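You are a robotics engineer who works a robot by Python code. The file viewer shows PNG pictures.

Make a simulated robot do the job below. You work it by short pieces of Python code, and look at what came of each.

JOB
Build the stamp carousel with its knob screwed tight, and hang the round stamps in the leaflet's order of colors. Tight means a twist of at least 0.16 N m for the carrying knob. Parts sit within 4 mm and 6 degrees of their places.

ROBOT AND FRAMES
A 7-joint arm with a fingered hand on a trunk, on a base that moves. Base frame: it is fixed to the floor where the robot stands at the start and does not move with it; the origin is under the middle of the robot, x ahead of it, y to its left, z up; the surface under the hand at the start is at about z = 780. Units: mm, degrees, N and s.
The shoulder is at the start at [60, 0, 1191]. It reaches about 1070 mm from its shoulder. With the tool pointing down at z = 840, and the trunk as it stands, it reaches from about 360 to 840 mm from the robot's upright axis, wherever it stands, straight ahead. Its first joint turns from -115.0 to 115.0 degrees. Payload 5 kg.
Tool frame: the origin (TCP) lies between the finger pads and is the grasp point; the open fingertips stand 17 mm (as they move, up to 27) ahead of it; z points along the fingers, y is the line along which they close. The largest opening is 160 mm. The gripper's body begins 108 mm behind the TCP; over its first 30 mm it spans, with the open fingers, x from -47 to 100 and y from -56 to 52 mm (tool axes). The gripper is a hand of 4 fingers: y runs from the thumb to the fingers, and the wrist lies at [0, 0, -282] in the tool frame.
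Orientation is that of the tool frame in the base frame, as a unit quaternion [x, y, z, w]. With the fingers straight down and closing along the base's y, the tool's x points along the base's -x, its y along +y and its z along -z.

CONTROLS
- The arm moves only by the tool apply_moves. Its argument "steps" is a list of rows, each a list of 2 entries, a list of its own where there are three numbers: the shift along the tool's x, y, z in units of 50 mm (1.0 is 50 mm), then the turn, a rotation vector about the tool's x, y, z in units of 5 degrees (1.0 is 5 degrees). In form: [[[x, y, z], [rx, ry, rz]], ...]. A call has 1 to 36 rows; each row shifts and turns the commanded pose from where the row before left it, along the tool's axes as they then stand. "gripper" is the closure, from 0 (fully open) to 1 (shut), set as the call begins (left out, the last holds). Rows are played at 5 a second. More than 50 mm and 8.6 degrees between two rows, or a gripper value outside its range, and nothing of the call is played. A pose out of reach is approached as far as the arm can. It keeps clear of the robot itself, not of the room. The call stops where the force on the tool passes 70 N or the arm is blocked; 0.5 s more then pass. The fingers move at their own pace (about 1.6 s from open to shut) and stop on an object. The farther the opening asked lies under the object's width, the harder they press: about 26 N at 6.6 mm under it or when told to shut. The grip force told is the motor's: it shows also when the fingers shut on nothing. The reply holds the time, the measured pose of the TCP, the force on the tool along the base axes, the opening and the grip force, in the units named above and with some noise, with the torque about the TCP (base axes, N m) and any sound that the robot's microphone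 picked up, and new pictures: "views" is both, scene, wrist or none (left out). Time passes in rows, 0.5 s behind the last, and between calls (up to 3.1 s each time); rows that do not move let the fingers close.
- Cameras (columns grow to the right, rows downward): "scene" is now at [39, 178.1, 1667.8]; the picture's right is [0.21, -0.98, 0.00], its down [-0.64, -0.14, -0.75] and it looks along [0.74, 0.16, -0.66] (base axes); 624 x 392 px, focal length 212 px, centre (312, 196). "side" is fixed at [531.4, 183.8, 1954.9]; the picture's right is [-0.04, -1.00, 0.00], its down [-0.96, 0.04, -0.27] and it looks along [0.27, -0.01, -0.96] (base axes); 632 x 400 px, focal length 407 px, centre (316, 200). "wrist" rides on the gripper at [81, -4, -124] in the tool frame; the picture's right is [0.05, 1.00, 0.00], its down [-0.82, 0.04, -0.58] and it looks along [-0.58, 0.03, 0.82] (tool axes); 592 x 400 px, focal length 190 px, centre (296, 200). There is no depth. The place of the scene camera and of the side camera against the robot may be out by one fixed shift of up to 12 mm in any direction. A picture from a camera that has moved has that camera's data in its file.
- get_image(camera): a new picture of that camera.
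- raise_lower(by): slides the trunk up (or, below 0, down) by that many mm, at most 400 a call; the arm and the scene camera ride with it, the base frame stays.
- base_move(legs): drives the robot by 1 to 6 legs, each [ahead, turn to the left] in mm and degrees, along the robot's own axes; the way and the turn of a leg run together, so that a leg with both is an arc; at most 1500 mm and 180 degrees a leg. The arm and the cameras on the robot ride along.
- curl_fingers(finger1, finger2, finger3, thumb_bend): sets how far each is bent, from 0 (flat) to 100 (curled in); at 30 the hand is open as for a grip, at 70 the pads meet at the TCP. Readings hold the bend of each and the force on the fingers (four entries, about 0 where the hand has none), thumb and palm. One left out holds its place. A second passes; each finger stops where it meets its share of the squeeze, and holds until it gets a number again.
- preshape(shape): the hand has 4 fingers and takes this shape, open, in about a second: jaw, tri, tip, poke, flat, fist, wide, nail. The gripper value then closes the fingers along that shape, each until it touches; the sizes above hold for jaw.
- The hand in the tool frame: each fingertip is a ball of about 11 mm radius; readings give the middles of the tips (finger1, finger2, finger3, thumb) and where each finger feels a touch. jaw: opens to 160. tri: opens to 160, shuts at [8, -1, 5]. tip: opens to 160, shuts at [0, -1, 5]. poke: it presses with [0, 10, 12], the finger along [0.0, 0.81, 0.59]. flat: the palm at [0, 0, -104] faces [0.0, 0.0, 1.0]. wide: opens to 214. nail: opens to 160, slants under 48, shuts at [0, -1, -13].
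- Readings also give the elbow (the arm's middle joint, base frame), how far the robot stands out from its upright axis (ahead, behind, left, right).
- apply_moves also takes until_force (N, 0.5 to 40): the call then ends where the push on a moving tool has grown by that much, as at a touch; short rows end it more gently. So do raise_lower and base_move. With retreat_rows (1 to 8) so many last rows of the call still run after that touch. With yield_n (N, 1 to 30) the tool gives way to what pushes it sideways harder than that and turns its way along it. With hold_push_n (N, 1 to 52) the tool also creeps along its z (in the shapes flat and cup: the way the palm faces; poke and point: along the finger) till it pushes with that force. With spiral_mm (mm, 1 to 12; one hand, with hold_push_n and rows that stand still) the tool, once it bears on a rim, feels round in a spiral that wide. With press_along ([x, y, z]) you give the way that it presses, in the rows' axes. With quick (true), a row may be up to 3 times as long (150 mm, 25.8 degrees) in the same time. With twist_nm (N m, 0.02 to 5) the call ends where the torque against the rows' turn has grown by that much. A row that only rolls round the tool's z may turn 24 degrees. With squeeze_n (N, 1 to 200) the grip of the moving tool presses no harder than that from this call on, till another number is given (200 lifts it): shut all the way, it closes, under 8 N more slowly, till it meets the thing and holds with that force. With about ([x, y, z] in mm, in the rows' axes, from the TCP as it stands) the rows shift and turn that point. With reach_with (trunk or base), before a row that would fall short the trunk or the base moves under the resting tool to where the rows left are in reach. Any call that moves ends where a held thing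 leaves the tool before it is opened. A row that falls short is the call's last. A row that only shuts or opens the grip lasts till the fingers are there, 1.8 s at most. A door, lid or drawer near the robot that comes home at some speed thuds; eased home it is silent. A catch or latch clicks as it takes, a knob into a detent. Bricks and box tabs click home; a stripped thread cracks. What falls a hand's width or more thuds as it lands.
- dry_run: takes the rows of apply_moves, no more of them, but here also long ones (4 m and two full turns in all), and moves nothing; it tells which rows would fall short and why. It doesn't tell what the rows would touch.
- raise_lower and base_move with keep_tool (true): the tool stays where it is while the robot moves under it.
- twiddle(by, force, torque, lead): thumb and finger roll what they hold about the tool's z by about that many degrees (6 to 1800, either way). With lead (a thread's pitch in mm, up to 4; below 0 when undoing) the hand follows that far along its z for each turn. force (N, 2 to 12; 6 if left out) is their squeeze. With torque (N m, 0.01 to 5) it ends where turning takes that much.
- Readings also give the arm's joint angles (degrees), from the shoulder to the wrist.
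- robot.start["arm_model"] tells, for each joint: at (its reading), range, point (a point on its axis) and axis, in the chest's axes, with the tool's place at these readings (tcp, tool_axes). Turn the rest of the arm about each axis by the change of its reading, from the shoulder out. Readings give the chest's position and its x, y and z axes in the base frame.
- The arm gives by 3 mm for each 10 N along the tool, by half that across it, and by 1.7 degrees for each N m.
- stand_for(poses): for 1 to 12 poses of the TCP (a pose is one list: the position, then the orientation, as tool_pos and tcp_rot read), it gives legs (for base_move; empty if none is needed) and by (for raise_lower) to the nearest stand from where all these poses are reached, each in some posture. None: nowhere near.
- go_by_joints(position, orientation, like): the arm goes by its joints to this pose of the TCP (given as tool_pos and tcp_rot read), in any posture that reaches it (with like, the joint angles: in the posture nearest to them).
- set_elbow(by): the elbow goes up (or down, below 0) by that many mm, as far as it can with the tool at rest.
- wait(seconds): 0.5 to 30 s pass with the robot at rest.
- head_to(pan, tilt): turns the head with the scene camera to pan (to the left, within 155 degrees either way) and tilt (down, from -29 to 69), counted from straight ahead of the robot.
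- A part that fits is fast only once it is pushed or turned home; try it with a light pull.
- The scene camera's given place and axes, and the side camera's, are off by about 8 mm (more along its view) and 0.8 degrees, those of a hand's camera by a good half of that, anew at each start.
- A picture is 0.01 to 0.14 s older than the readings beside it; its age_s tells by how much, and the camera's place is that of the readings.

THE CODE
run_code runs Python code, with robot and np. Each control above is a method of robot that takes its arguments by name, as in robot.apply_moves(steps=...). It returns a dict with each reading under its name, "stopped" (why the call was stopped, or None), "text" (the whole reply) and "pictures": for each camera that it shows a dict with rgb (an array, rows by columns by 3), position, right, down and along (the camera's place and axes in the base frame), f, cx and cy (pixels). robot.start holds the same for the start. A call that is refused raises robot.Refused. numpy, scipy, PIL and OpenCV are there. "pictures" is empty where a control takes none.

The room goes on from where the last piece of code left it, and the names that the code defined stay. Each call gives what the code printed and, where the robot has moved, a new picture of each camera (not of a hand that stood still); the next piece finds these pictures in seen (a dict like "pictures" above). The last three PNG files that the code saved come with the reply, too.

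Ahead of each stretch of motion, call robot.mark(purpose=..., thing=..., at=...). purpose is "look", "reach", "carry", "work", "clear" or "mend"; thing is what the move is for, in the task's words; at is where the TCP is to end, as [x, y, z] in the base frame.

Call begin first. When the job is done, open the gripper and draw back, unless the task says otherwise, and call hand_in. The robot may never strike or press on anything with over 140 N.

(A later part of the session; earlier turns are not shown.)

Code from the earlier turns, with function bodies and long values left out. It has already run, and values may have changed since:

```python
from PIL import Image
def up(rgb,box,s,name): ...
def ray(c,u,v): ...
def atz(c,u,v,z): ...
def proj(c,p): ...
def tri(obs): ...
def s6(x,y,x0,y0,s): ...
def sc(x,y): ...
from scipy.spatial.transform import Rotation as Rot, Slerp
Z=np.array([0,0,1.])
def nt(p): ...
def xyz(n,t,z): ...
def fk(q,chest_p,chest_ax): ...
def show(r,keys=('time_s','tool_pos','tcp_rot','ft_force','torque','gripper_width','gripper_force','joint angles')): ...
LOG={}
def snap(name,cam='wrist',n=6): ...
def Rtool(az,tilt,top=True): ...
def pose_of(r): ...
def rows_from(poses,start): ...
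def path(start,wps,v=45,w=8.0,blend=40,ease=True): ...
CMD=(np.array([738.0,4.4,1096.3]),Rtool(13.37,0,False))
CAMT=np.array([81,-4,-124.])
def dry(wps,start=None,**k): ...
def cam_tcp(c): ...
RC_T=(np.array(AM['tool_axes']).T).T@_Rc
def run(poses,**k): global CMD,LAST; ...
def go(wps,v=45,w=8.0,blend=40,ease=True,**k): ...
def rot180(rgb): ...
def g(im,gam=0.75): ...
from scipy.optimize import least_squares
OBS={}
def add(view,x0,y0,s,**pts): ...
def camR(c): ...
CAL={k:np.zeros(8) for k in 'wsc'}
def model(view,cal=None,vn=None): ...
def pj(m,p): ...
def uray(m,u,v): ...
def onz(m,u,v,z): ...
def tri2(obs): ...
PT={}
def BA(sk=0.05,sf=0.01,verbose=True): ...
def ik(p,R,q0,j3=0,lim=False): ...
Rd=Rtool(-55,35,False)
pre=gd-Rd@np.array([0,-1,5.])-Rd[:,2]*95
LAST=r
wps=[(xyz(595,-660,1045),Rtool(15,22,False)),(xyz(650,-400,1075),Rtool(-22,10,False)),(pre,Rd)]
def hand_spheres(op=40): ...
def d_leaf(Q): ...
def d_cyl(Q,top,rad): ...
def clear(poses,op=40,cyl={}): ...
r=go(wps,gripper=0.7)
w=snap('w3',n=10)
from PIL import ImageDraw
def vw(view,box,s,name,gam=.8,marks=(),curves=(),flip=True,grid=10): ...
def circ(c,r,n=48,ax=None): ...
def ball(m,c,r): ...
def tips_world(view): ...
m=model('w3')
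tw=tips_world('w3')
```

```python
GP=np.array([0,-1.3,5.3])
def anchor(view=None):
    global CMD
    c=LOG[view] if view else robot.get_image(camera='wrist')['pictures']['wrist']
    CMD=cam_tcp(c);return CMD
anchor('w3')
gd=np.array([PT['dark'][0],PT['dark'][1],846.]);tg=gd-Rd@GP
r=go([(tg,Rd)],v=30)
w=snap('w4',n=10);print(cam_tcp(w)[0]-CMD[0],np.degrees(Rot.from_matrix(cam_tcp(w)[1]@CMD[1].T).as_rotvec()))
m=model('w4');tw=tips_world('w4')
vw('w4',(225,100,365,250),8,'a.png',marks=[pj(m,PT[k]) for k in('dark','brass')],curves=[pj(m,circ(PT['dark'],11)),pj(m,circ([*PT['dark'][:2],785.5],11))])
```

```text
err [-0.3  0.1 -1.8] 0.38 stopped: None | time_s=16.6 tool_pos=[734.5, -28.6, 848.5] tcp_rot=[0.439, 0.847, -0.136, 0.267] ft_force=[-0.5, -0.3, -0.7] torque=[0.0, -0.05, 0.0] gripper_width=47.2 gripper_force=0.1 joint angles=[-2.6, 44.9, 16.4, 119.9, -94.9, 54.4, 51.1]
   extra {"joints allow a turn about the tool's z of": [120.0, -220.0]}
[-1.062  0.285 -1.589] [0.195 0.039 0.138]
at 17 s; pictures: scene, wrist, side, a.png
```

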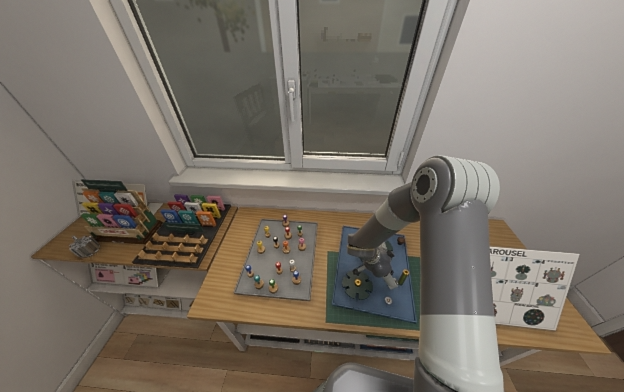

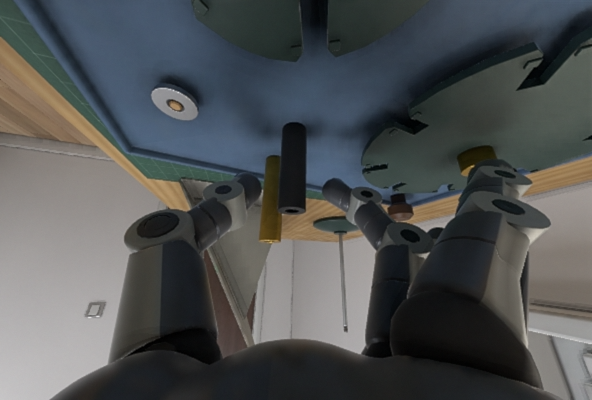

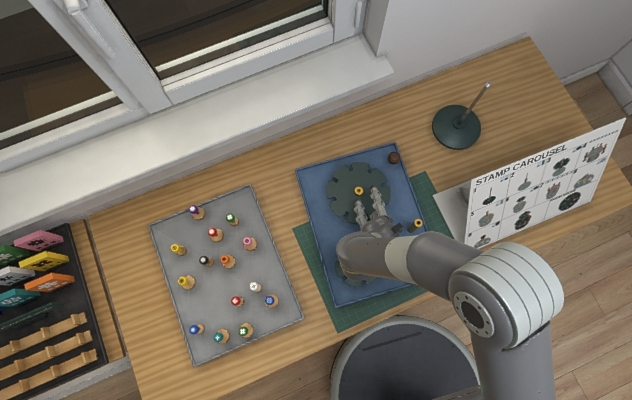

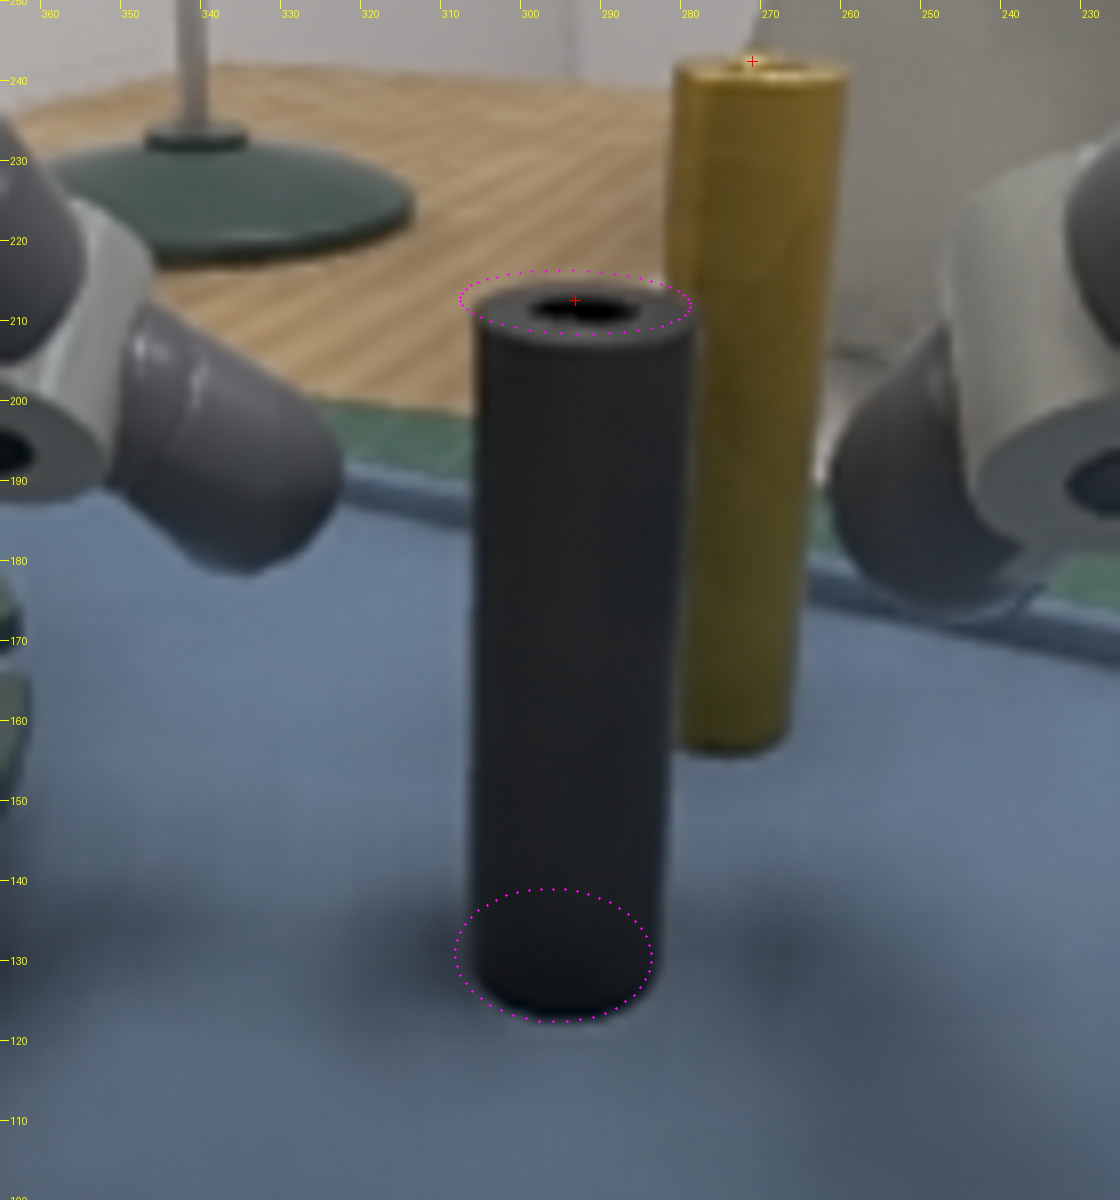

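```python
from scipy.ndimage import map_coordinates,gaussian_filter
def samp(img,uv):
    return np.stack([map_coordinates(img[...,k],[uv[...,1]-.5,uv[...,0]-.5],order=1,mode='nearest') for k in range(3)],-1)
def find_edges(img,uv,nr,rng=3.0,minc=6):
    t=np.arange(-rng-1,rng+1.001,0.25)
    pr=samp(img,uv[:,None,:]+nr[:,None,:]*t[None,:,None])
    gr=np.linalg.norm(pr[:,8:]-pr[:,:-8],axis=2);tt=t[4:-4]
    out=np.zeros(len(uv));ok=np.zeros(len(uv),bool)
    for i in range(len(uv)):
        j=int(np.argmax(gr[i]*np.exp(-0.5*(tt/(rng*1.2))**2)))
        while 0<j<len(tt)-1 and gr[i,j+1]>gr[i,j]:j+=1
        while 0<j<len(tt)-1 and gr[i,j-1]>gr[i,j]:j-=1
        if gr[i,j]<minc or j==0 or j==len(tt)-1: continue
        lo,hi=max(j-4,0),min(j+5,len(tt));wv=np.maximum(gr[i,lo:hi]-0.6*gr[i,j],0)
        out[i]=(wv*tt[lo:hi]).sum()/wv.sum();ok[i]=True
    return out,ok
def fit_edges(views,fn,x0,sig=None,rngs=(3,2,1.5),mask=None,minc=6,es=0.3):
    """fn(x,view)-> (3D points, 3D tangents); fits x to picture edges"""
    x=np.array(x0,float);x0=x.copy();sig=np.array(sig if sig is not None else [1e3]*len(x),float)
    for rng in rngs:
        D=[]
        for v in views:
            m=model(v);Pw,Tw=fn(x,v);uv=pj(m,Pw);tn=pj(m,Pw+0.05*Tw)-uv;tn/=np.linalg.norm(tn,axis=1,keepdims=True)+1e-12;nr=np.stack([-tn[:,1],tn[:,0]],1)
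            off,ok=find_edges(LOG[v]['rgb'],uv,nr,rng,minc)
            H_,W_=LOG[v]['rgb'].shape[:2];ok&=(uv[:,0]>3)&(uv[:,0]<W_-3)&(uv[:,1]>3)&(uv[:,1]<H_-3)
            if mask: ok&=mask(v,uv)
            D.append((v,m,uv+nr*off[:,None],nr,ok))
        def res(x): return np.concatenate([(((pj(m,fn(x,v)[0])-e)*nr).sum(1)[ok])/es for v,m,e,nr,ok in D]+[(x-x0)/sig])
        s=least_squares(res,x,loss='cauchy',f_scale=1.5);x=s.x
    rr=s.fun[:-len(x)]*es;sd=np.sqrt(np.diag(np.linalg.pinv(s.jac.T@s.jac)))
    return x,sd,dict(n=len(rr),med=float(np.median(np.abs(rr))),inl=float((np.abs(rr)<.6).mean()),pts={v:e[ok] for v,m,e,nr,ok in D})
def frame_for(c,ax,o):
    ax=ax/np.linalg.norm(ax);d=o-c;d=d-ax*(d@ax);L=np.linalg.norm(d);e1=d/L;return ax,e1,np.cross(ax,e1),L
def arc(c,ax,r,o,a0,a1,n):
    """arc of a circle; angle 0 faces the camera"""
    ax,e1,e2,L=frame_for(c,ax,o);a=np.radians(np.linspace(a0,a1,n))[:,None]
    return c+r*(np.cos(a)*e1+np.sin(a)*e2),-np.sin(a)*e1+np.cos(a)*e2
def sides(c,ax,r,o,h0,h1,n,which=(1,-1)):
    ax,e1,e2,L=frame_for(c,ax,o);a=np.arccos(min(r/L,1));h=np.linspace(h0,h1,n)[:,None]
    return np.vstack([c+ax*h+r*(np.cos(a)*e1+s*np.sin(a)*e2) for s in which]),np.tile(ax,(n*len(which),1))
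def cat(*a): return np.vstack([x[0] for x in a]),np.vstack([x[1] for x in a])
def f_sleeve(x,v):
    o=model(v)[0];top=np.array(x[:3]);r=x[3];L=x[4]
    return cat(sides(top,Z,r,o,-L+3,-4,25),arc(top,Z,r,o,0,350,24),arc(top-Z*L,Z,r,o,-75,75,14))
OBS[('w4','dark')]=(292.0,211.3);OBS[('w4','brass')]=(269.8,241.5)
vw('w4',(140,75,220,135),12,'a.png',marks=[pj(model('w4'),PT['washer'])])
vw('w4',(315,205,375,345),9,'b.png',marks=[pj(model('w4'),PT['rod'])])
x,sd,inf=fit_edges(['w3','w4'],f_sleeve,[*PT['dark'],11,76]);print(x,sd,inf['n'],inf['med'],inf['inl'])
```

```text
[737.84  -36.472 858.744  10.859  77.754] [0.515 0.718 0.285 0.074 0.503] 166 0.29295474456479703 0.7831325301204819
at 17 s; pictures: a.png, b.png
```

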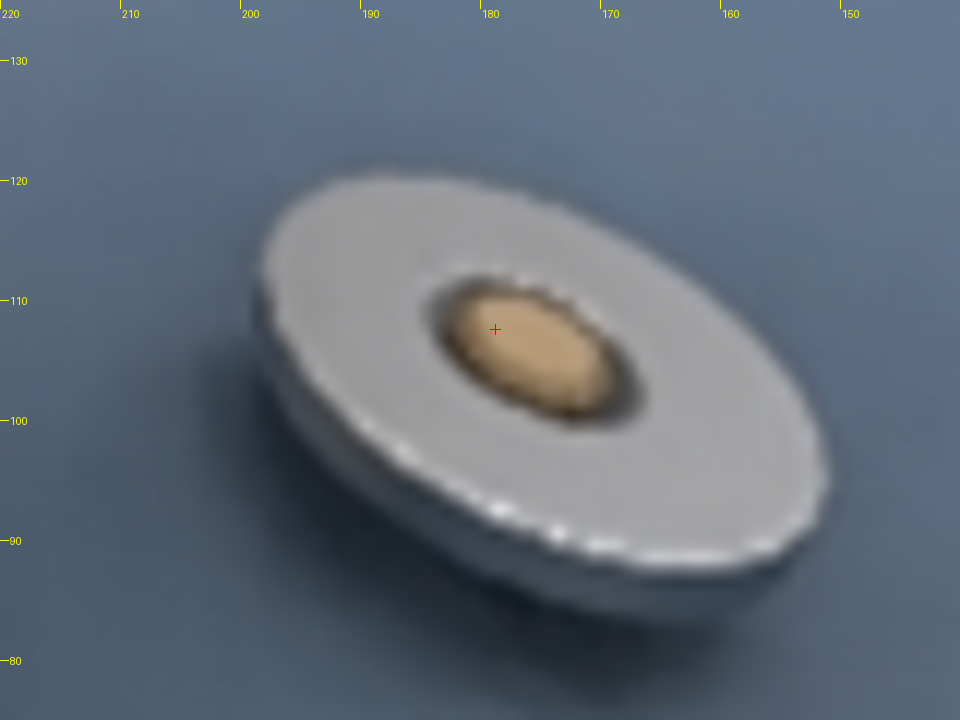

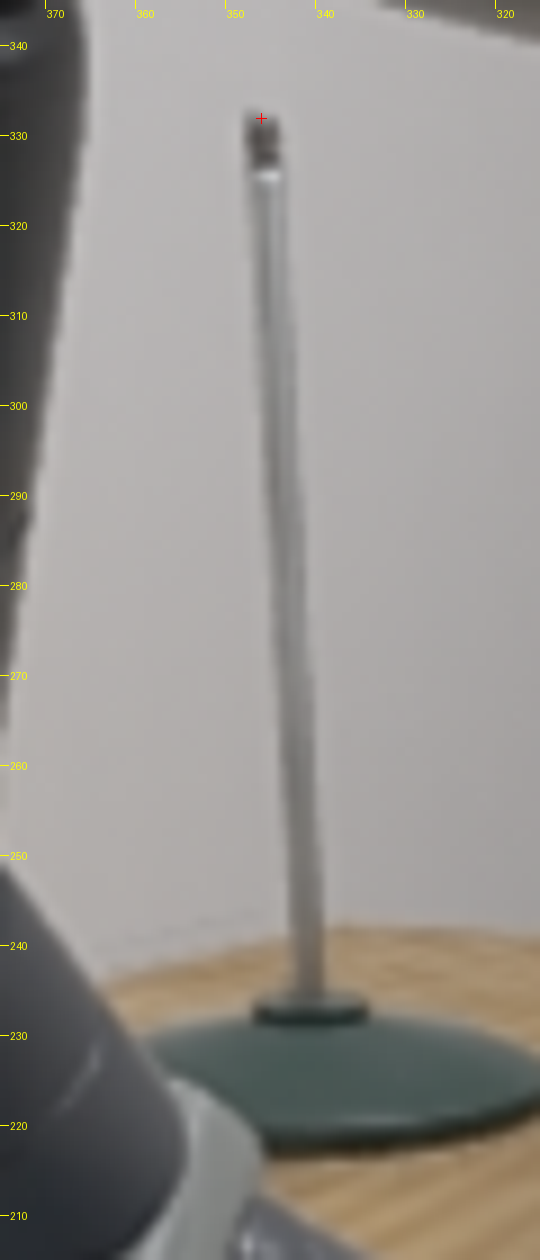

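```python
OBS[('w4','washer')]=(175.6,105.8);OBS[('w4','rod')]=(346.0,332.4)
BA(sk=1e-4,sf=1e-4)
x,sd,inf=fit_edges(['w3','w4'],f_sleeve,[*PT['dark'],11,76]);print(x,sd,inf['n'],inf['med'],inf['inl'])
for k in('dark','brass','big','small','washer','rod'):print(k,PT[k])
def tcp_of(view):
    """TCP pose of a wrist view after the fitted per-view correction"""
    o,R,*_=model(view);a=CAL['w'];Rm=Rot.from_rotvec(np.radians(a[:3])).as_matrix()
    R0=R@Rm.T;Rt=R0@RC_T.T
    return o-R0@a[3:6]-Rt@CAMT,Rt
p,R=tcp_of('w4');print('G',p+R@GP, 'reading',LAST['tool_pos'],'cam',cam_tcp(LOG['w4'])[0], 'fk',fk(LAST['joint angles'],np.array(LAST['chest position']),LAST['chest axes'])[0],LAST['chest position'])
for v in ('w0','w1','w2','w3','w4'):
    rd=LOG[v].get('read',robot.start);print(v,cam_tcp(LOG[v])[0]-rd['tool_pos'],tcp_of(v)[0]-rd['tool_pos'],fk(rd['joint angles'],np.array(rd['chest position']),rd['chest axes'])[0]-rd['tool_pos'],np.degrees(Rot.from_matrix(cam_tcp(LOG[v])[1]@pose_of(rd)[1].T).as_rotvec()),rd['chest position'],rd['robot x, y, heading'])
```

```text
cost 72.2409989251087
w [-0.368 -0.156  0.035  1.86  -2.552  2.133  0.     0.   ] +- [0.125 0.134 0.127 1.414 1.897 1.404 0.    0.   ]
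s [-0.434 -0.357  0.2   -5.774  4.858 11.788 -0.     0.   ] +- [0.206 0.202 0.191 3.525 3.346 2.939 0.    0.   ]
c [ 0.101 -0.92  -0.024 -7.635  4.622 -2.658  0.    -0.   ] +- [0.167 0.187 0.153 3.07  3.111 2.741 0.    0.   ]
c0 rms 0.23 [-0.04 -0.01 -0.03  0.02 -0.08  0.01] []
c2 rms 0.24 [ 0.04 -0.01  0.03 -0.05  0.1  -0.02] []
s2 rms 0.17 [-0.01 -0.01  0.   -0.03  0.02  0.05] []
w0 rms 0.24 [-0.08 -0.    0.02 -0.12 -0.37 -0.18] []
w1 rms 0.21 [ 0.09  0.04  0.03  0.05  0.37 -0.11] []
w2 rms 0.04 [ 0.03 -0.02 -0.05  0.1  -0.15  0.16] []
w3 rms 0.31 [-0.09 -0.04 -0.04 -0.38 -0.37 -0.38] []
w4 rms 0.1 [0.02 0.01 0.03 0.4  0.46 0.61] []
[735.591 -31.68  860.579  10.434  74.748] [0.259 0.364 0.175 0.051 0.259] 167 0.187424113521953 0.9281437125748503
dark [735.402 -31.303 861.009]
brass [748.351 -84.408 877.8  ]
big [860.76   61.35  820.125]
small [655.639  77.516 819.722]
washer [648.022 -52.978 797.155]
rod [1063.913 -256.776 1038.316]
G [735.217 -31.951 844.564] reading [734.5, -28.6, 848.5] cam [733.757 -28.431 848.753] fk [734.816 -28.693 849.449] [199.7, -138.5, 1192.3]
w0 [-0.675 -2.388 -0.583] [-0.921 -2.531 -0.543] [-1.016 -1.587 -0.449] [ 0.006 -0.011 -0.   ] [-0.1, -0.2, 1190.3] [-0.8, 1.2, -0.0]
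w1 [-0.587 -0.153  0.26 ] [-0.589  0.013  0.43 ] [1.262 0.557 0.835] [-0.208 -0.158 -0.008] [200.5, -138.6, 1191.1] [199.0, -140.4, 13.4]
w2 [-1.158  0.562  0.375] [-1.066  0.648  0.119] [-0.022  0.663 -0.02 ] [ 0.009 -0.321  0.021] [200.1, -137.7, 1192.2] [199.0, -140.4, 13.3]
w3 [ 0.101  0.047 -0.761] [-0.518  0.085 -0.752] [ 0.992 -0.131 -0.675] [-0.015  0.088 -0.077] [200.6, -138.8, 1191.1] [199.0, -140.4, 13.3]
w4 [-0.743  0.169  0.253] [ 0.033 -0.134  0.419] [ 0.316 -0.093  0.949] [-0.042  0.156 -0.139] [199.7, -138.5, 1192.3] [199.0, -140.4, 13.3]
at 17 s; pictures: none, as the robot has not moved
```

```python
def still(n=1,**k): return run([CMD]*n,**k)
r=still(1,gripper=1.0,squeeze_n=12)
print(r['fingertips'],r['finger forces'],r['text'][-300:])
w=snap('w5',n=10)
for v in ('w3','w4','w5'):
    rd=LOG[v]['read'];Rf=fk(rd['joint angles'],np.array(rd['chest position']),rd['chest axes'])[1]
    print(v,cam_tcp(LOG[v])[0],rd['tool_pos'],np.degrees(Rot.from_matrix(cam_tcp(LOG[v])[1]@Rf.T).as_rotvec()),np.degrees(Rot.from_matrix(pose_of(rd)[1]@Rf.T).as_rotvec()))
m=model('w5')
vw('w5',(225,100,365,250),8,'a.png',curves=[pj(m,circ(x[:3],x[3])),pj(m,circ(x[:3]-Z*x[4],x[3]))])
```

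```text
err [-0.4 -0.2 -2. ] 0.48 stopped: None | time_s=18.5 tool_pos=[734.4, -28.9, 848.3] tcp_rot=[0.439, 0.847, -0.135, 0.267] ft_force=[0.9, 0.6, -0.5] torque=[0.03, -0.02, -0.01] gripper_width=16.7 gripper_force=12.1 joint angles=[-2.6, 44.9, 16.3, 120.0, -95.0, 54.3, 51.3]
   extra {'mean force': [-0.01, -0.15, -0.18], 'touch': [None, [0.2, 8.5, 6.0], None, [-0.1, -11.7, 4.5]], "joints allow a turn about the tool's z of": [120.0, -220.0]}
[[30.1, 113.0, -5.0], [-0.5, 15.8, 6.4], [-29.4, 113.3, -4.6], [0.0, -21.6, 3.2]] [0.1, 11.1, 0.0, 0.0, 10.8, 0.0] 0, -220.0]
trunk travel left (down, up): [-800.0, 190.0]
robot x, y, heading: [199.0, -140.4, 13.3]
stands out: [676.0, 302.0, 345.0, 345.0]
chest position: [199.8, -138.6, 1192.3]
chest axes: [[0.9732, 0.2301, -0.0001], [-0.2301, 0.9732, -0.0001], [0.0001, 0.0001, 1.0]]
head pan, tilt: [12.3, 41.0]
w3 [704.401  15.047 929.839] [704.3, 15.0, 930.6] [-0.092 -0.037 -0.167] [-0.076 -0.125 -0.089]
w4 [733.757 -28.431 848.753] [734.5, -28.6, 848.5] [-0.131  0.069 -0.137] [-0.089 -0.087  0.002]
w5 [733.646 -28.654 848.533] [734.4, -28.9, 848.3] [-0.101  0.06  -0.059] [ 0.002 -0.111  0.081]
at 18 s; pictures: scene, wrist, side, a.png
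```

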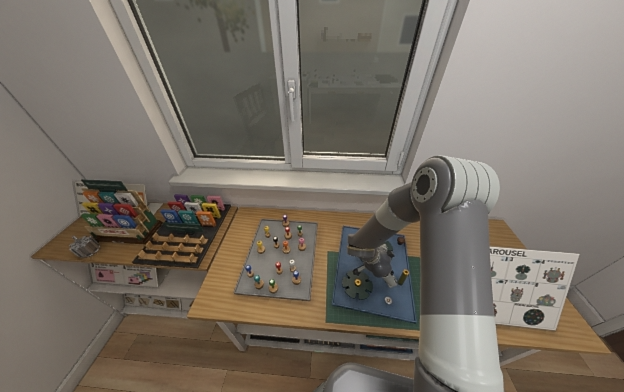

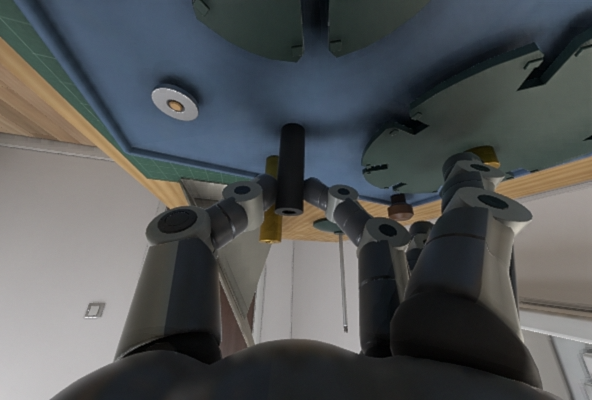

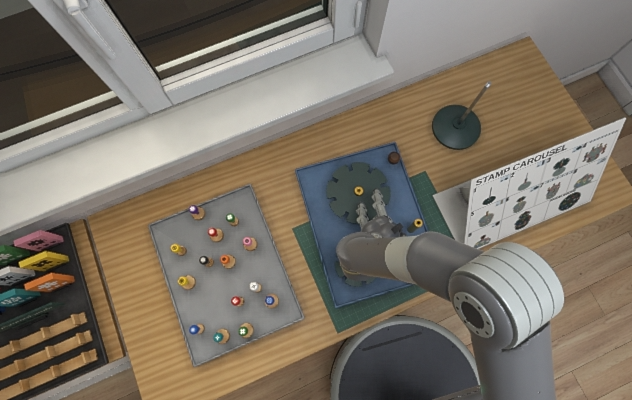

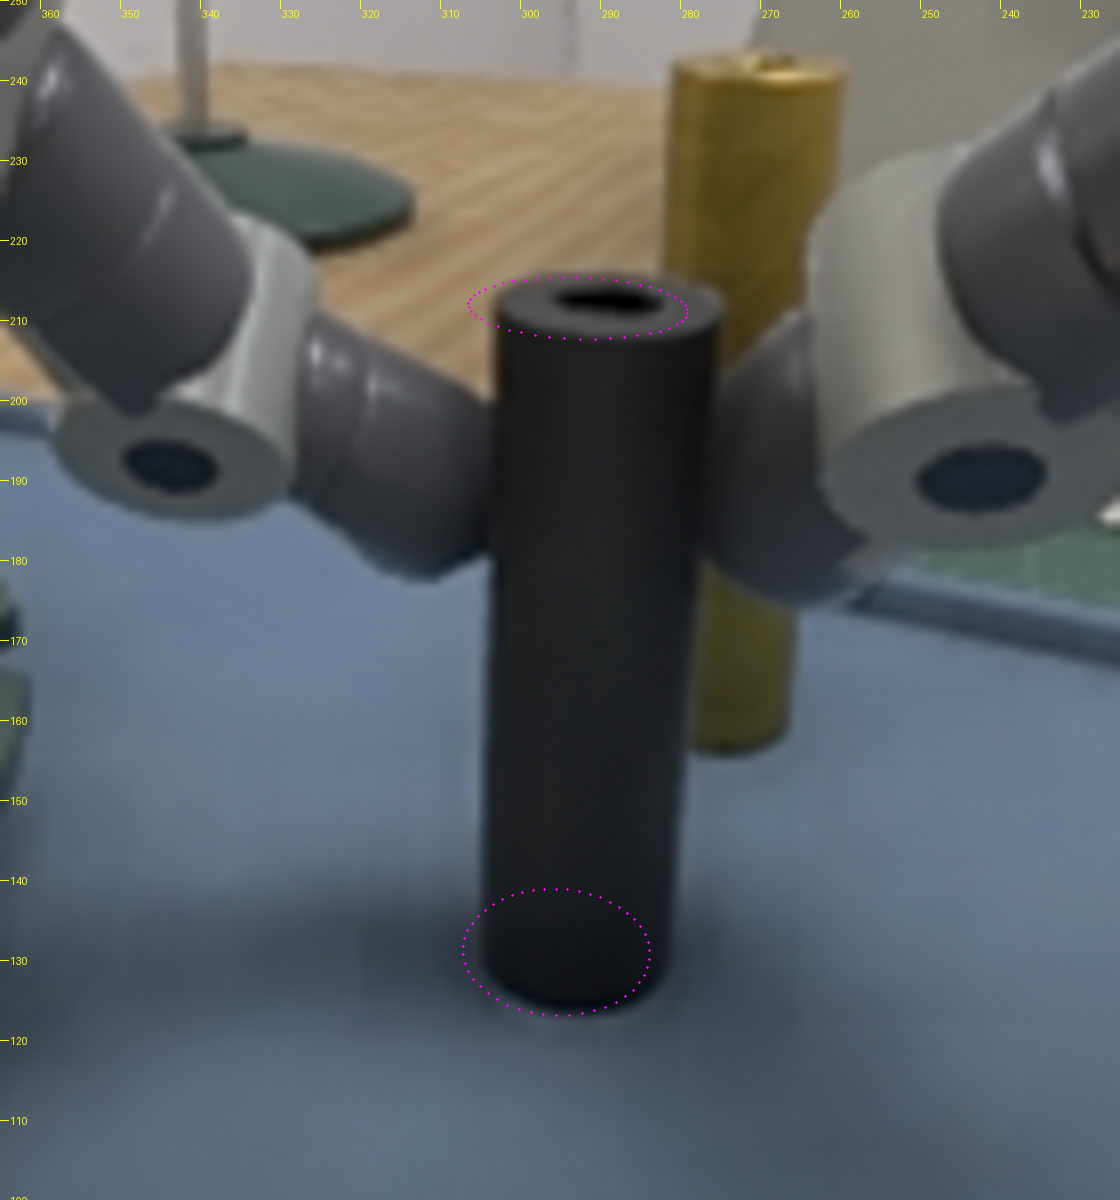

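```python
GP=np.array([0,-3,5.0])
rod=PT['rod'].copy()
p0=CMD[0]
wA=np.array([950,-85,1015.])
wps=[(p0+[0,8,85],Rd),(np.array([835,5,985.]),Rd),(wA,Rd)]
over=np.array([rod[0],rod[1],rod[2]+59+18])-Rd@GP
wps2=[(np.array([1015,-185,1118.]),Rd),(over,Rd)]
print(clear(path(CMD,wps+wps2),21,{'brass':(PT['brass'],13)}))
dry(wps+wps2+[(over-[0,0,250],Rd)])
robot.mark(purpose='carry',thing='dark sleeve onto the rod',at=(over-[0,0,250]).round().tolist())
r=go(wps,v=40)
print(r['fingertips'],r['elbow'],nt(np.array(r['elbow'])))
w=snap('w6',n=10)
up(rot180(g(w['rgb'],.85)),(0,0,592,400),2.6,'a.png')
```

```text
{'brass': (29, 0, 1)}
19 rows
every row is in reach
fingertips at the last pose, as now bent (base frame): [[1142.0, -165.0, 854.0], [1081.0, -246.0, 862.0], [1171.0, -205.0, 888.0], [1050.0, -267.0, 863.0]]
err [ 0.  -1.4 -2.3] 0.47 stopped: None | time_s=21.0 tool_pos=[950.0, -86.4, 1012.7] tcp_rot=[0.44, 0.847, -0.136, 0.264] ft_force=[-0.9, 0.8, -0.3] torque=[0.0, 0.04, 0.0] gripper_width=16.7 gripper_force=11.8 joint angles=[10.0, 43.2, 18.2, 85.7, -75.9, 65.4, -1.4]
   extra {'touch': [None, [-0.1, 8.2, 6.1], None, [-0.7, -11.6, 4.9]], "joints allow a turn about the tool's z of": [180.0, -170.0]}
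[[30.1, 98.0, 4.1], [-0.5, 15.8, 6.4], [-30.1, 94.9, 4.3], [0.0, -21.6, 3.2]] [550.5, -93.9, 1447.3] [ 478.787 -287.456 1447.3  ]
at 21 s; pictures: scene, wrist, side, a.png
```

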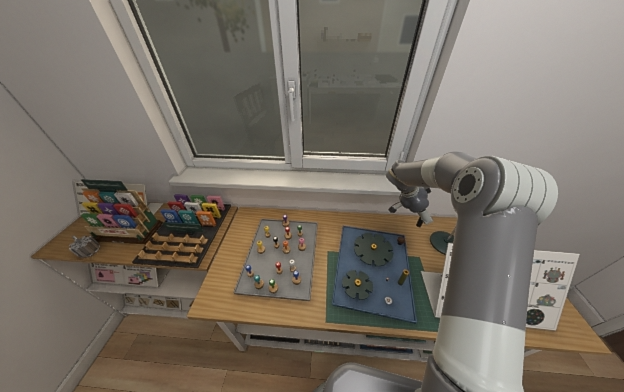

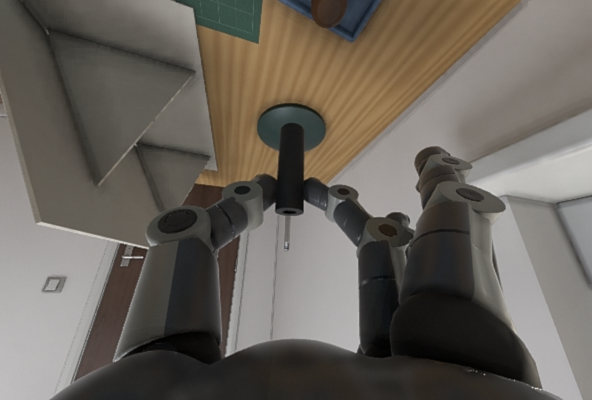

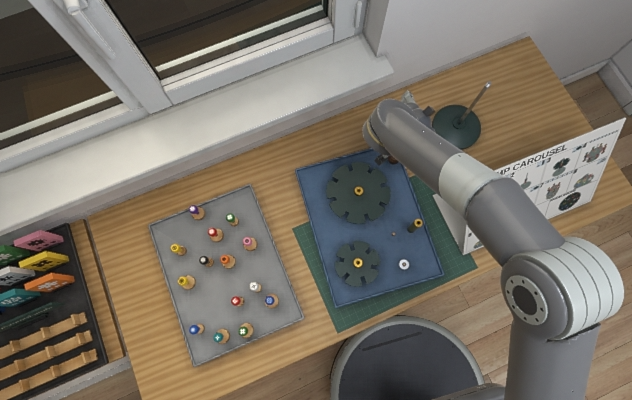

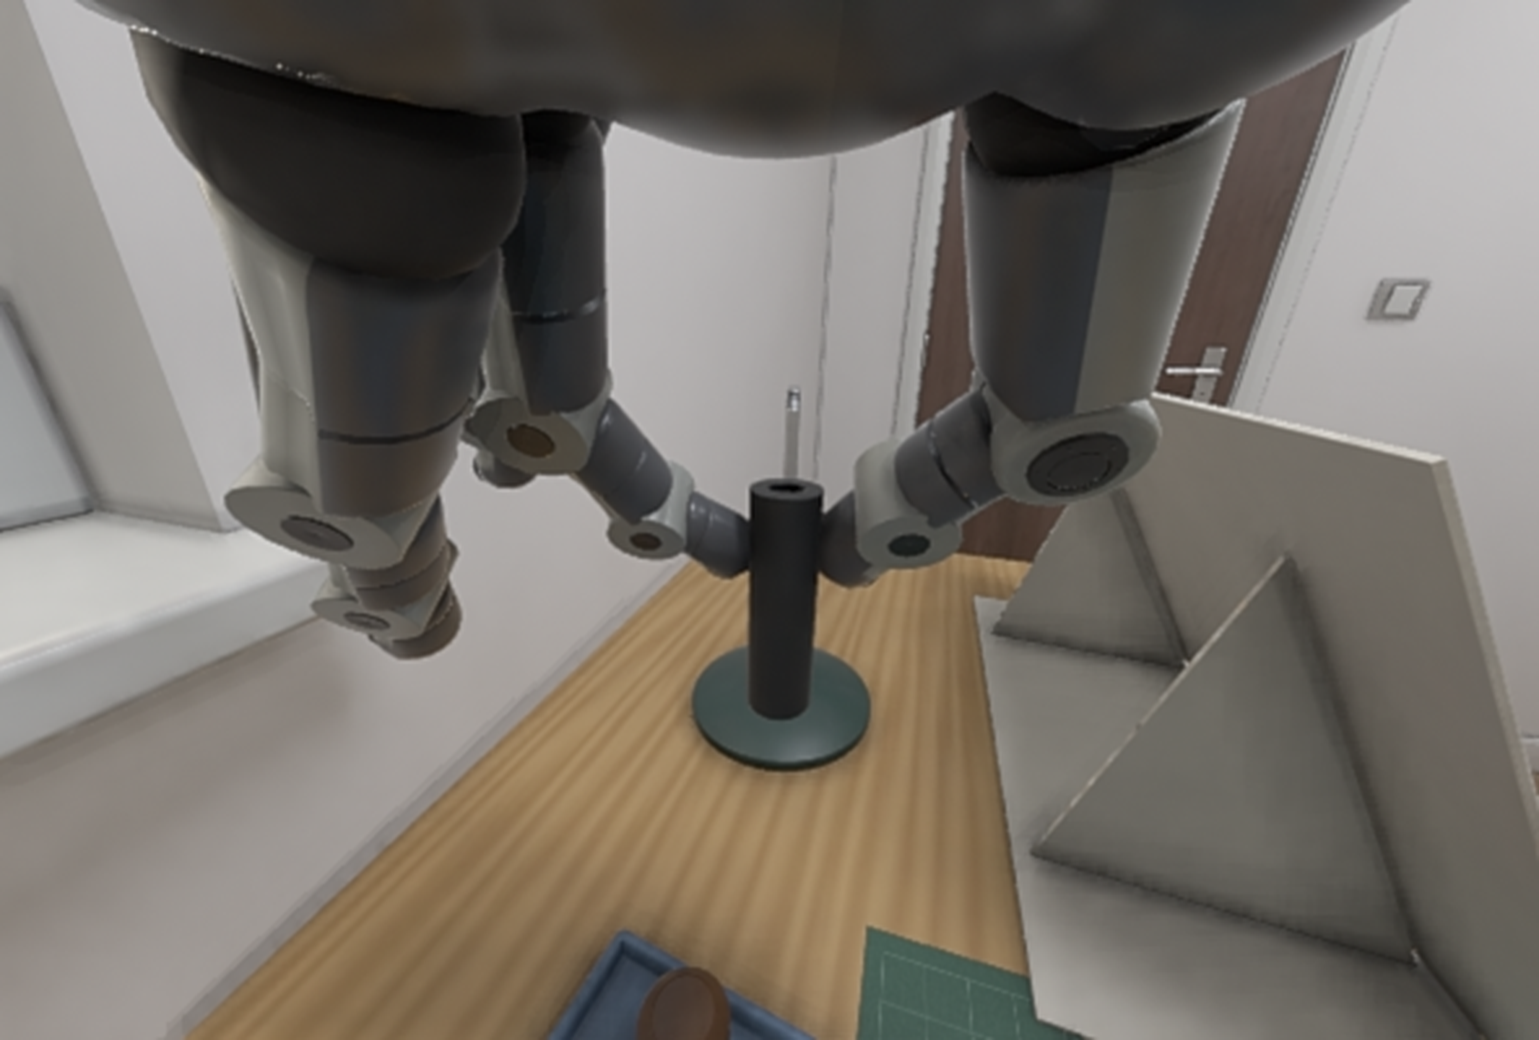

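```python
print(LAST['bend'])
m=model('w6')
vw('w6',(255,95,335,260),8,'a.png',marks=[pj(m,PT['rod'])])
vw('w6',(272,232,302,258),36,'b.png',marks=[pj(m,PT['rod'])],grid=5)
add('w6',592,400,-2.6,matBR=(868,927),btBR=(622,931),lfTL=(1443,458))
def axis_of(a,b): return Rot.from_rotvec(np.radians([a,b,0])).apply(Z)
SLV=dict(r=10.43,L=74.75)
def f_held(x,v):
    # x: top centre (3) and lean (2) in the base frame
    o=model(v)[0];top=np.array(x[:3]);ax=axis_of(x[3],x[4]);r=SLV['r'];L=SLV['L']
    return cat(sides(top,ax,r,o,-L+3,-32,20),sides(top,ax,r,o,-6,-3,3),arc(top,ax,r,o,0,350,24),arc(top-ax*L,ax,r,o,-80,80,16))
def held_sleeve(v,guess):
    p,R=tcp_of(v);x,sd,inf=fit_edges([v],f_held,[*(p+R@guess),0,0],rngs=(4,2,1.5))
    ax=axis_of(x[3],x[4]);bot=x[:3]-ax*SLV['L']
    print(v,'top(tool)',R.T@(x[:3]-p),'bot(tool)',R.T@(bot-p),'lean',x[3:],'sd',sd,inf['n'],round(inf['med'],2),round(inf['inl'],2))
    return R.T@(x[:3]-p),R.T@(bot-p),R.T@ax
gs=GP+Rd.T@Z*16.5
for v in('w4','w5','w6'):hs=held_sleeve(v,gs)
```

```text
[24.0, 68.0, 27.0, 65.0]
w4 top(tool) [-8.58  -0.592 -8.609] bot(tool) [33.76  -1.161 52.991] lean [-0.429  0.095] sd [0.362 0.473 0.214 0.272 0.213] 83 0.16 0.94
w5 top(tool) [ -7.533  -2.844 -11.586] bot(tool) [33.26  -2.31  51.049] lean [-1.105 -1.439] sd [0.44  0.59  0.282 0.314 0.24 ] 84 0.13 0.9
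w6 top(tool) [ -8.286  -2.663 -10.443] bot(tool) [32.946 -2.992 51.906] lean [-1.205 -0.569] sd [0.308 0.429 0.178 0.252 0.196] 84 0.16 0.98
at 21 s; pictures: a.png, b.png
```

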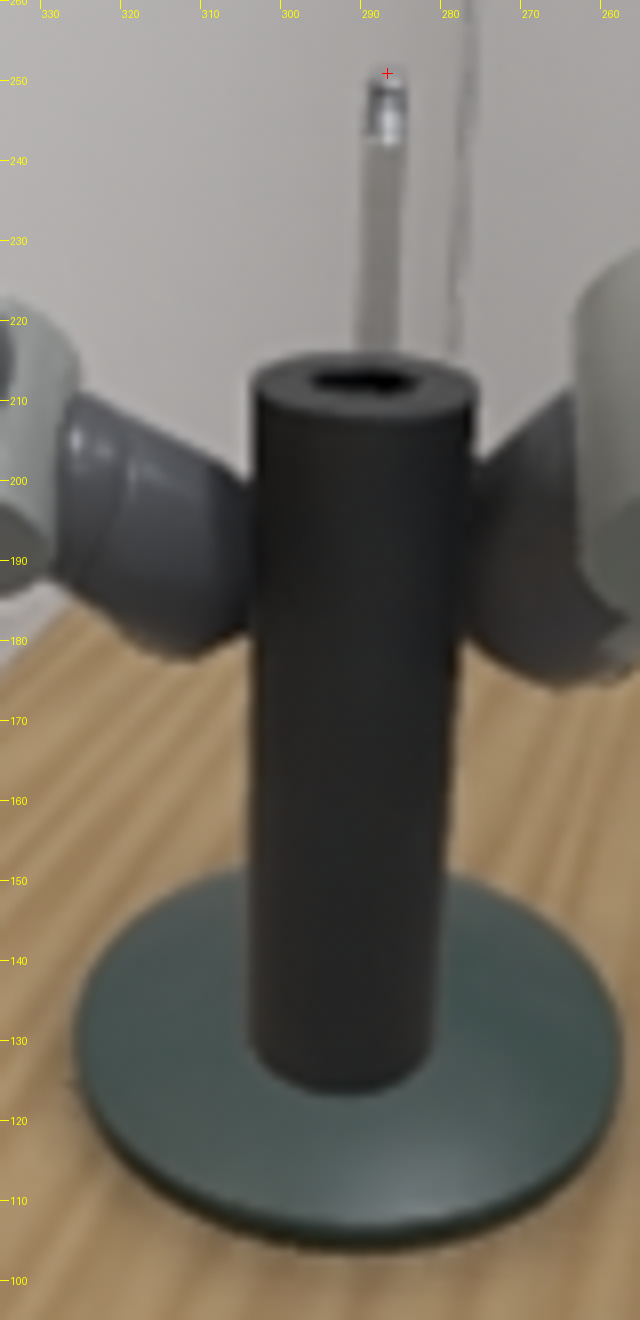

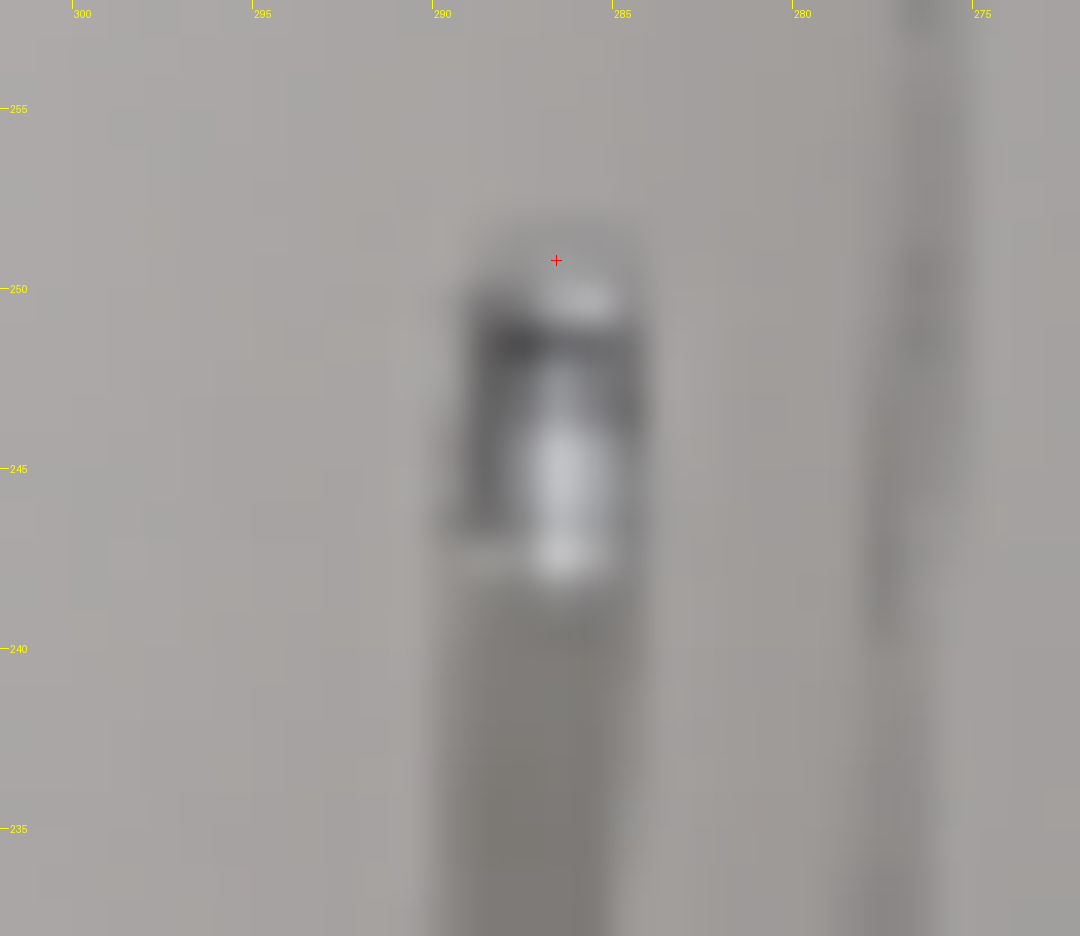

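```python
OBS[('w6','rod')]=(286.5,250.9)
BA(sk=1e-4,sf=1e-4);print(PT['rod'])
top_t,bot_t,ax_t=held_sleeve('w6',gs)
def level(R,ax_t,frac=1):
    a=R@ax_t;v=np.cross(a,Z);return Rot.from_rotvec(v*frac).as_matrix()@R
anchor('w6')
Ro=level(CMD[1],ax_t,0.7)
over=PT['rod']+Z*12-Ro@bot_t
wps2=[(np.array([1010,-172,1120.]),Ro),(over+[-12,17,5],Ro),(over,Ro)]
ps=path(CMD,wps2,v=35,blend=25)
print([ (np.round(np.linalg.norm((p+R@bot_t-PT['rod'])[:2])),np.round((p+R@bot_t-PT['rod'])[2])) for p,R in ps])
r=run(ps)
print(r['fingertips'],r['bend'],nt(np.array(r['elbow'])))
w=snap('w7',n=12)
m=model('w7')
vw('w7',(240,0,350,220),6,'a.png',marks=[pj(m,PT['rod'])])
```

```text
cost 75.18568557105198
w [-0.352 -0.196  0.073  2.094 -2.026  1.227  0.     0.   ] +- [0.111 0.129 0.104 1.265 1.766 1.196 0.    0.   ]
s [-0.39  -0.34   0.241 -6.363  5.259 10.118 -0.     0.   ] +- [0.195 0.195 0.173 3.363 3.148 2.61  0.    0.   ]
c [ 0.109 -0.88   0.001 -8.586  3.845 -3.711  0.    -0.   ] +- [0.162 0.178 0.137 2.925 2.978 2.425 0.    0.   ]
c0 rms 0.23 [-0.04 -0.01 -0.02 -0.   -0.07 -0.02] []
c2 rms 0.24 [ 0.04 -0.01  0.02 -0.03  0.09 -0.  ] []
s2 rms 0.17 [-0.01 -0.01  0.01 -0.03  0.02  0.04] []
w0 rms 0.25 [-0.09  0.01  0.02 -0.   -0.43 -0.18] []
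w1 rms 0.21 [ 0.07  0.05  0.03  0.01  0.39 -0.03] []
w2 rms 0.04 [ 0.01 -0.03 -0.04 -0.01 -0.06  0.05] []
w3 rms 0.3 [-0.11 -0.04 -0.04 -0.39 -0.23 -0.21] []
w4 rms 0.12 [0.02 0.01 0.03 0.41 0.55 0.93] []
w6 rms 0.16 [ 0.07 -0.01  0.    0.05 -0.24 -0.39] []
[1064.131 -257.271 1039.049]
w6 top(tool) [ -8.154  -2.543 -11.46 ] bot(tool) [33.096 -2.849 50.877] lean [-1.13  -0.535] sd [0.307 0.429 0.178 0.252 0.196] 84 0.16 0.98
[(np.float64(190.0), np.float64(-73.0)), (np.float64(169.0), np.float64(-51.0)), (np.float64(147.0), np.float64(-29.0)), (np.float64(126.0), np.float64(-7.0)), (np.float64(103.0), np.float64(13.0)), (np.float64(73.0), np.float64(19.0)), (np.float64(43.0), np.float64(18.0)), (np.float64(12.0), np.float64(15.0)), (np.float64(0.0), np.float64(12.0))]
err [ 1.3  1.2 -2.2] 0.28 stopped: None | time_s=23.3 tool_pos=[1067.1, -253.8, 1109.5] tcp_rot=[0.44, 0.849, -0.132, 0.261] ft_force=[-0.3, -0.1, 0.8] torque=[-0.01, 0.0, -0.01] gripper_width=16.6 gripper_force=11.9 joint angles=[21.8, 52.1, 18.1, 53.4, -68.4, 73.7, -37.3]
   extra {'touch': [None, [-0.7, 7.6, 6.0], None, [0.6, -11.8, 3.7]], "joints allow a turn about the tool's z of": [220.0, -130.0]}
[[30.1, 98.0, 4.1], [-0.5, 15.8, 6.4], [-30.1, 94.9, 4.3], [0.0, -21.6, 3.2]] [24.0, 68.0, 27.0, 65.0] [ 485.158 -361.959 1399.6  ]
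at 23 s; pictures: scene, wrist, side, a.png
```

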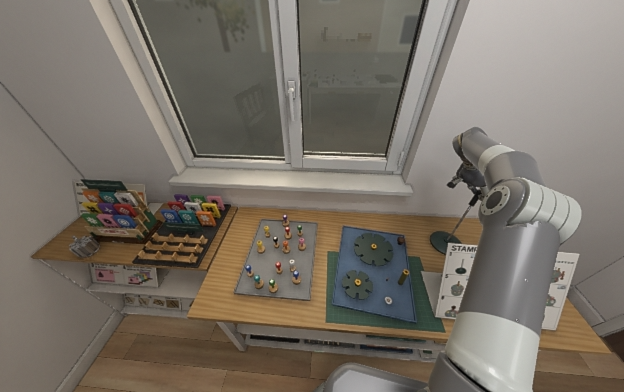

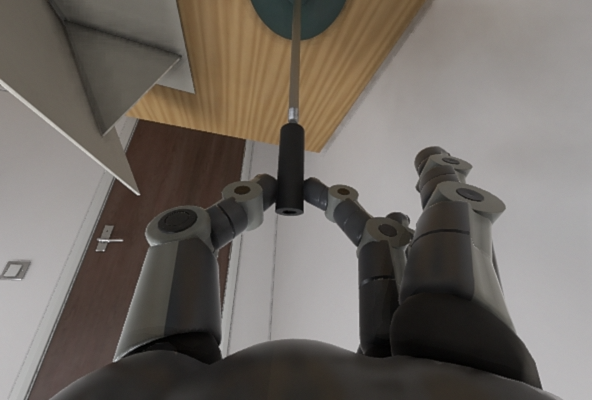

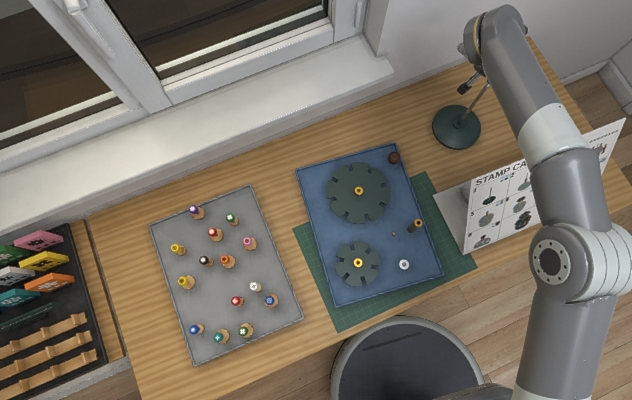

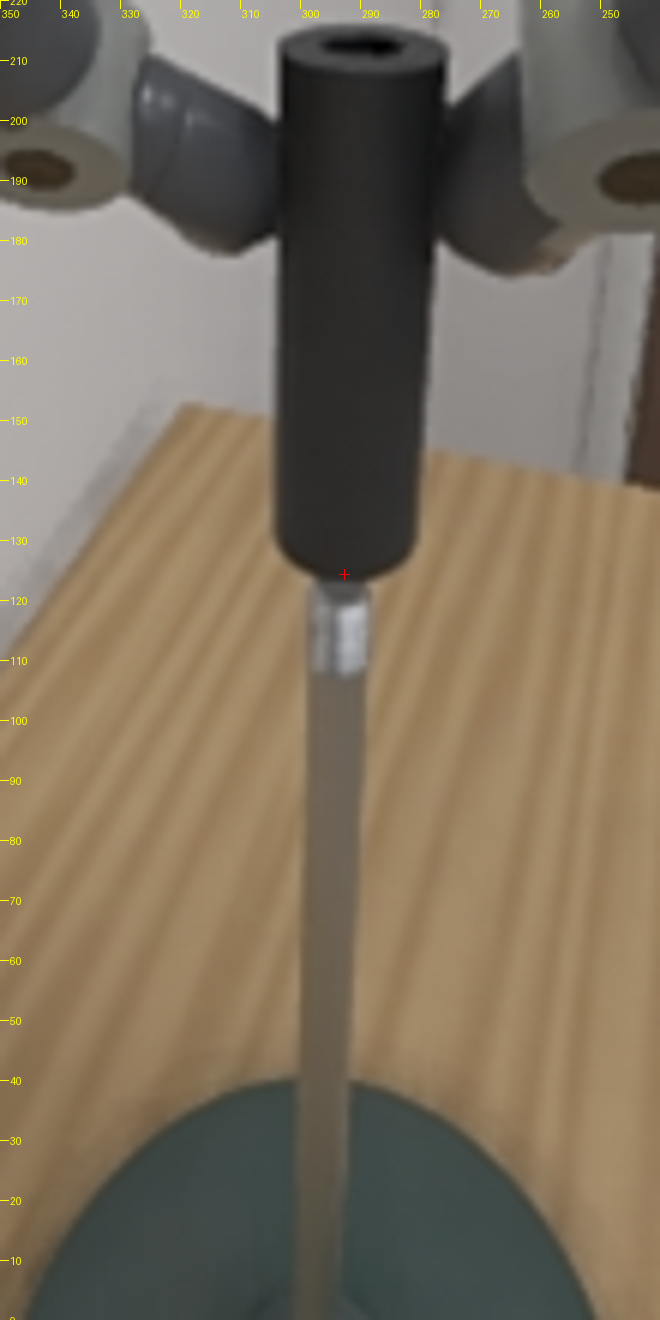

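```python
m=model('w7')
vw('w7',(278,100,310,138),30,'a.png',curves=[pj(m,circ(PT['rod'],4.2,24)),pj(m,circ(PT['rod']-Z*15,4.7,24))],grid=5)
vw('w7',(60,0,440,200),4,'b.png',marks=[pj(m,PT[k]) for k in('tabBR','lfTR')])
vw('w6',(150,0,400,180),6,'c.png',marks=[pj(model('w6'),PT[k]) for k in('tabBR','matBR','btBR','footBL')])
```

```text
at 23 s; pictures: a.png, b.png, c.png
```

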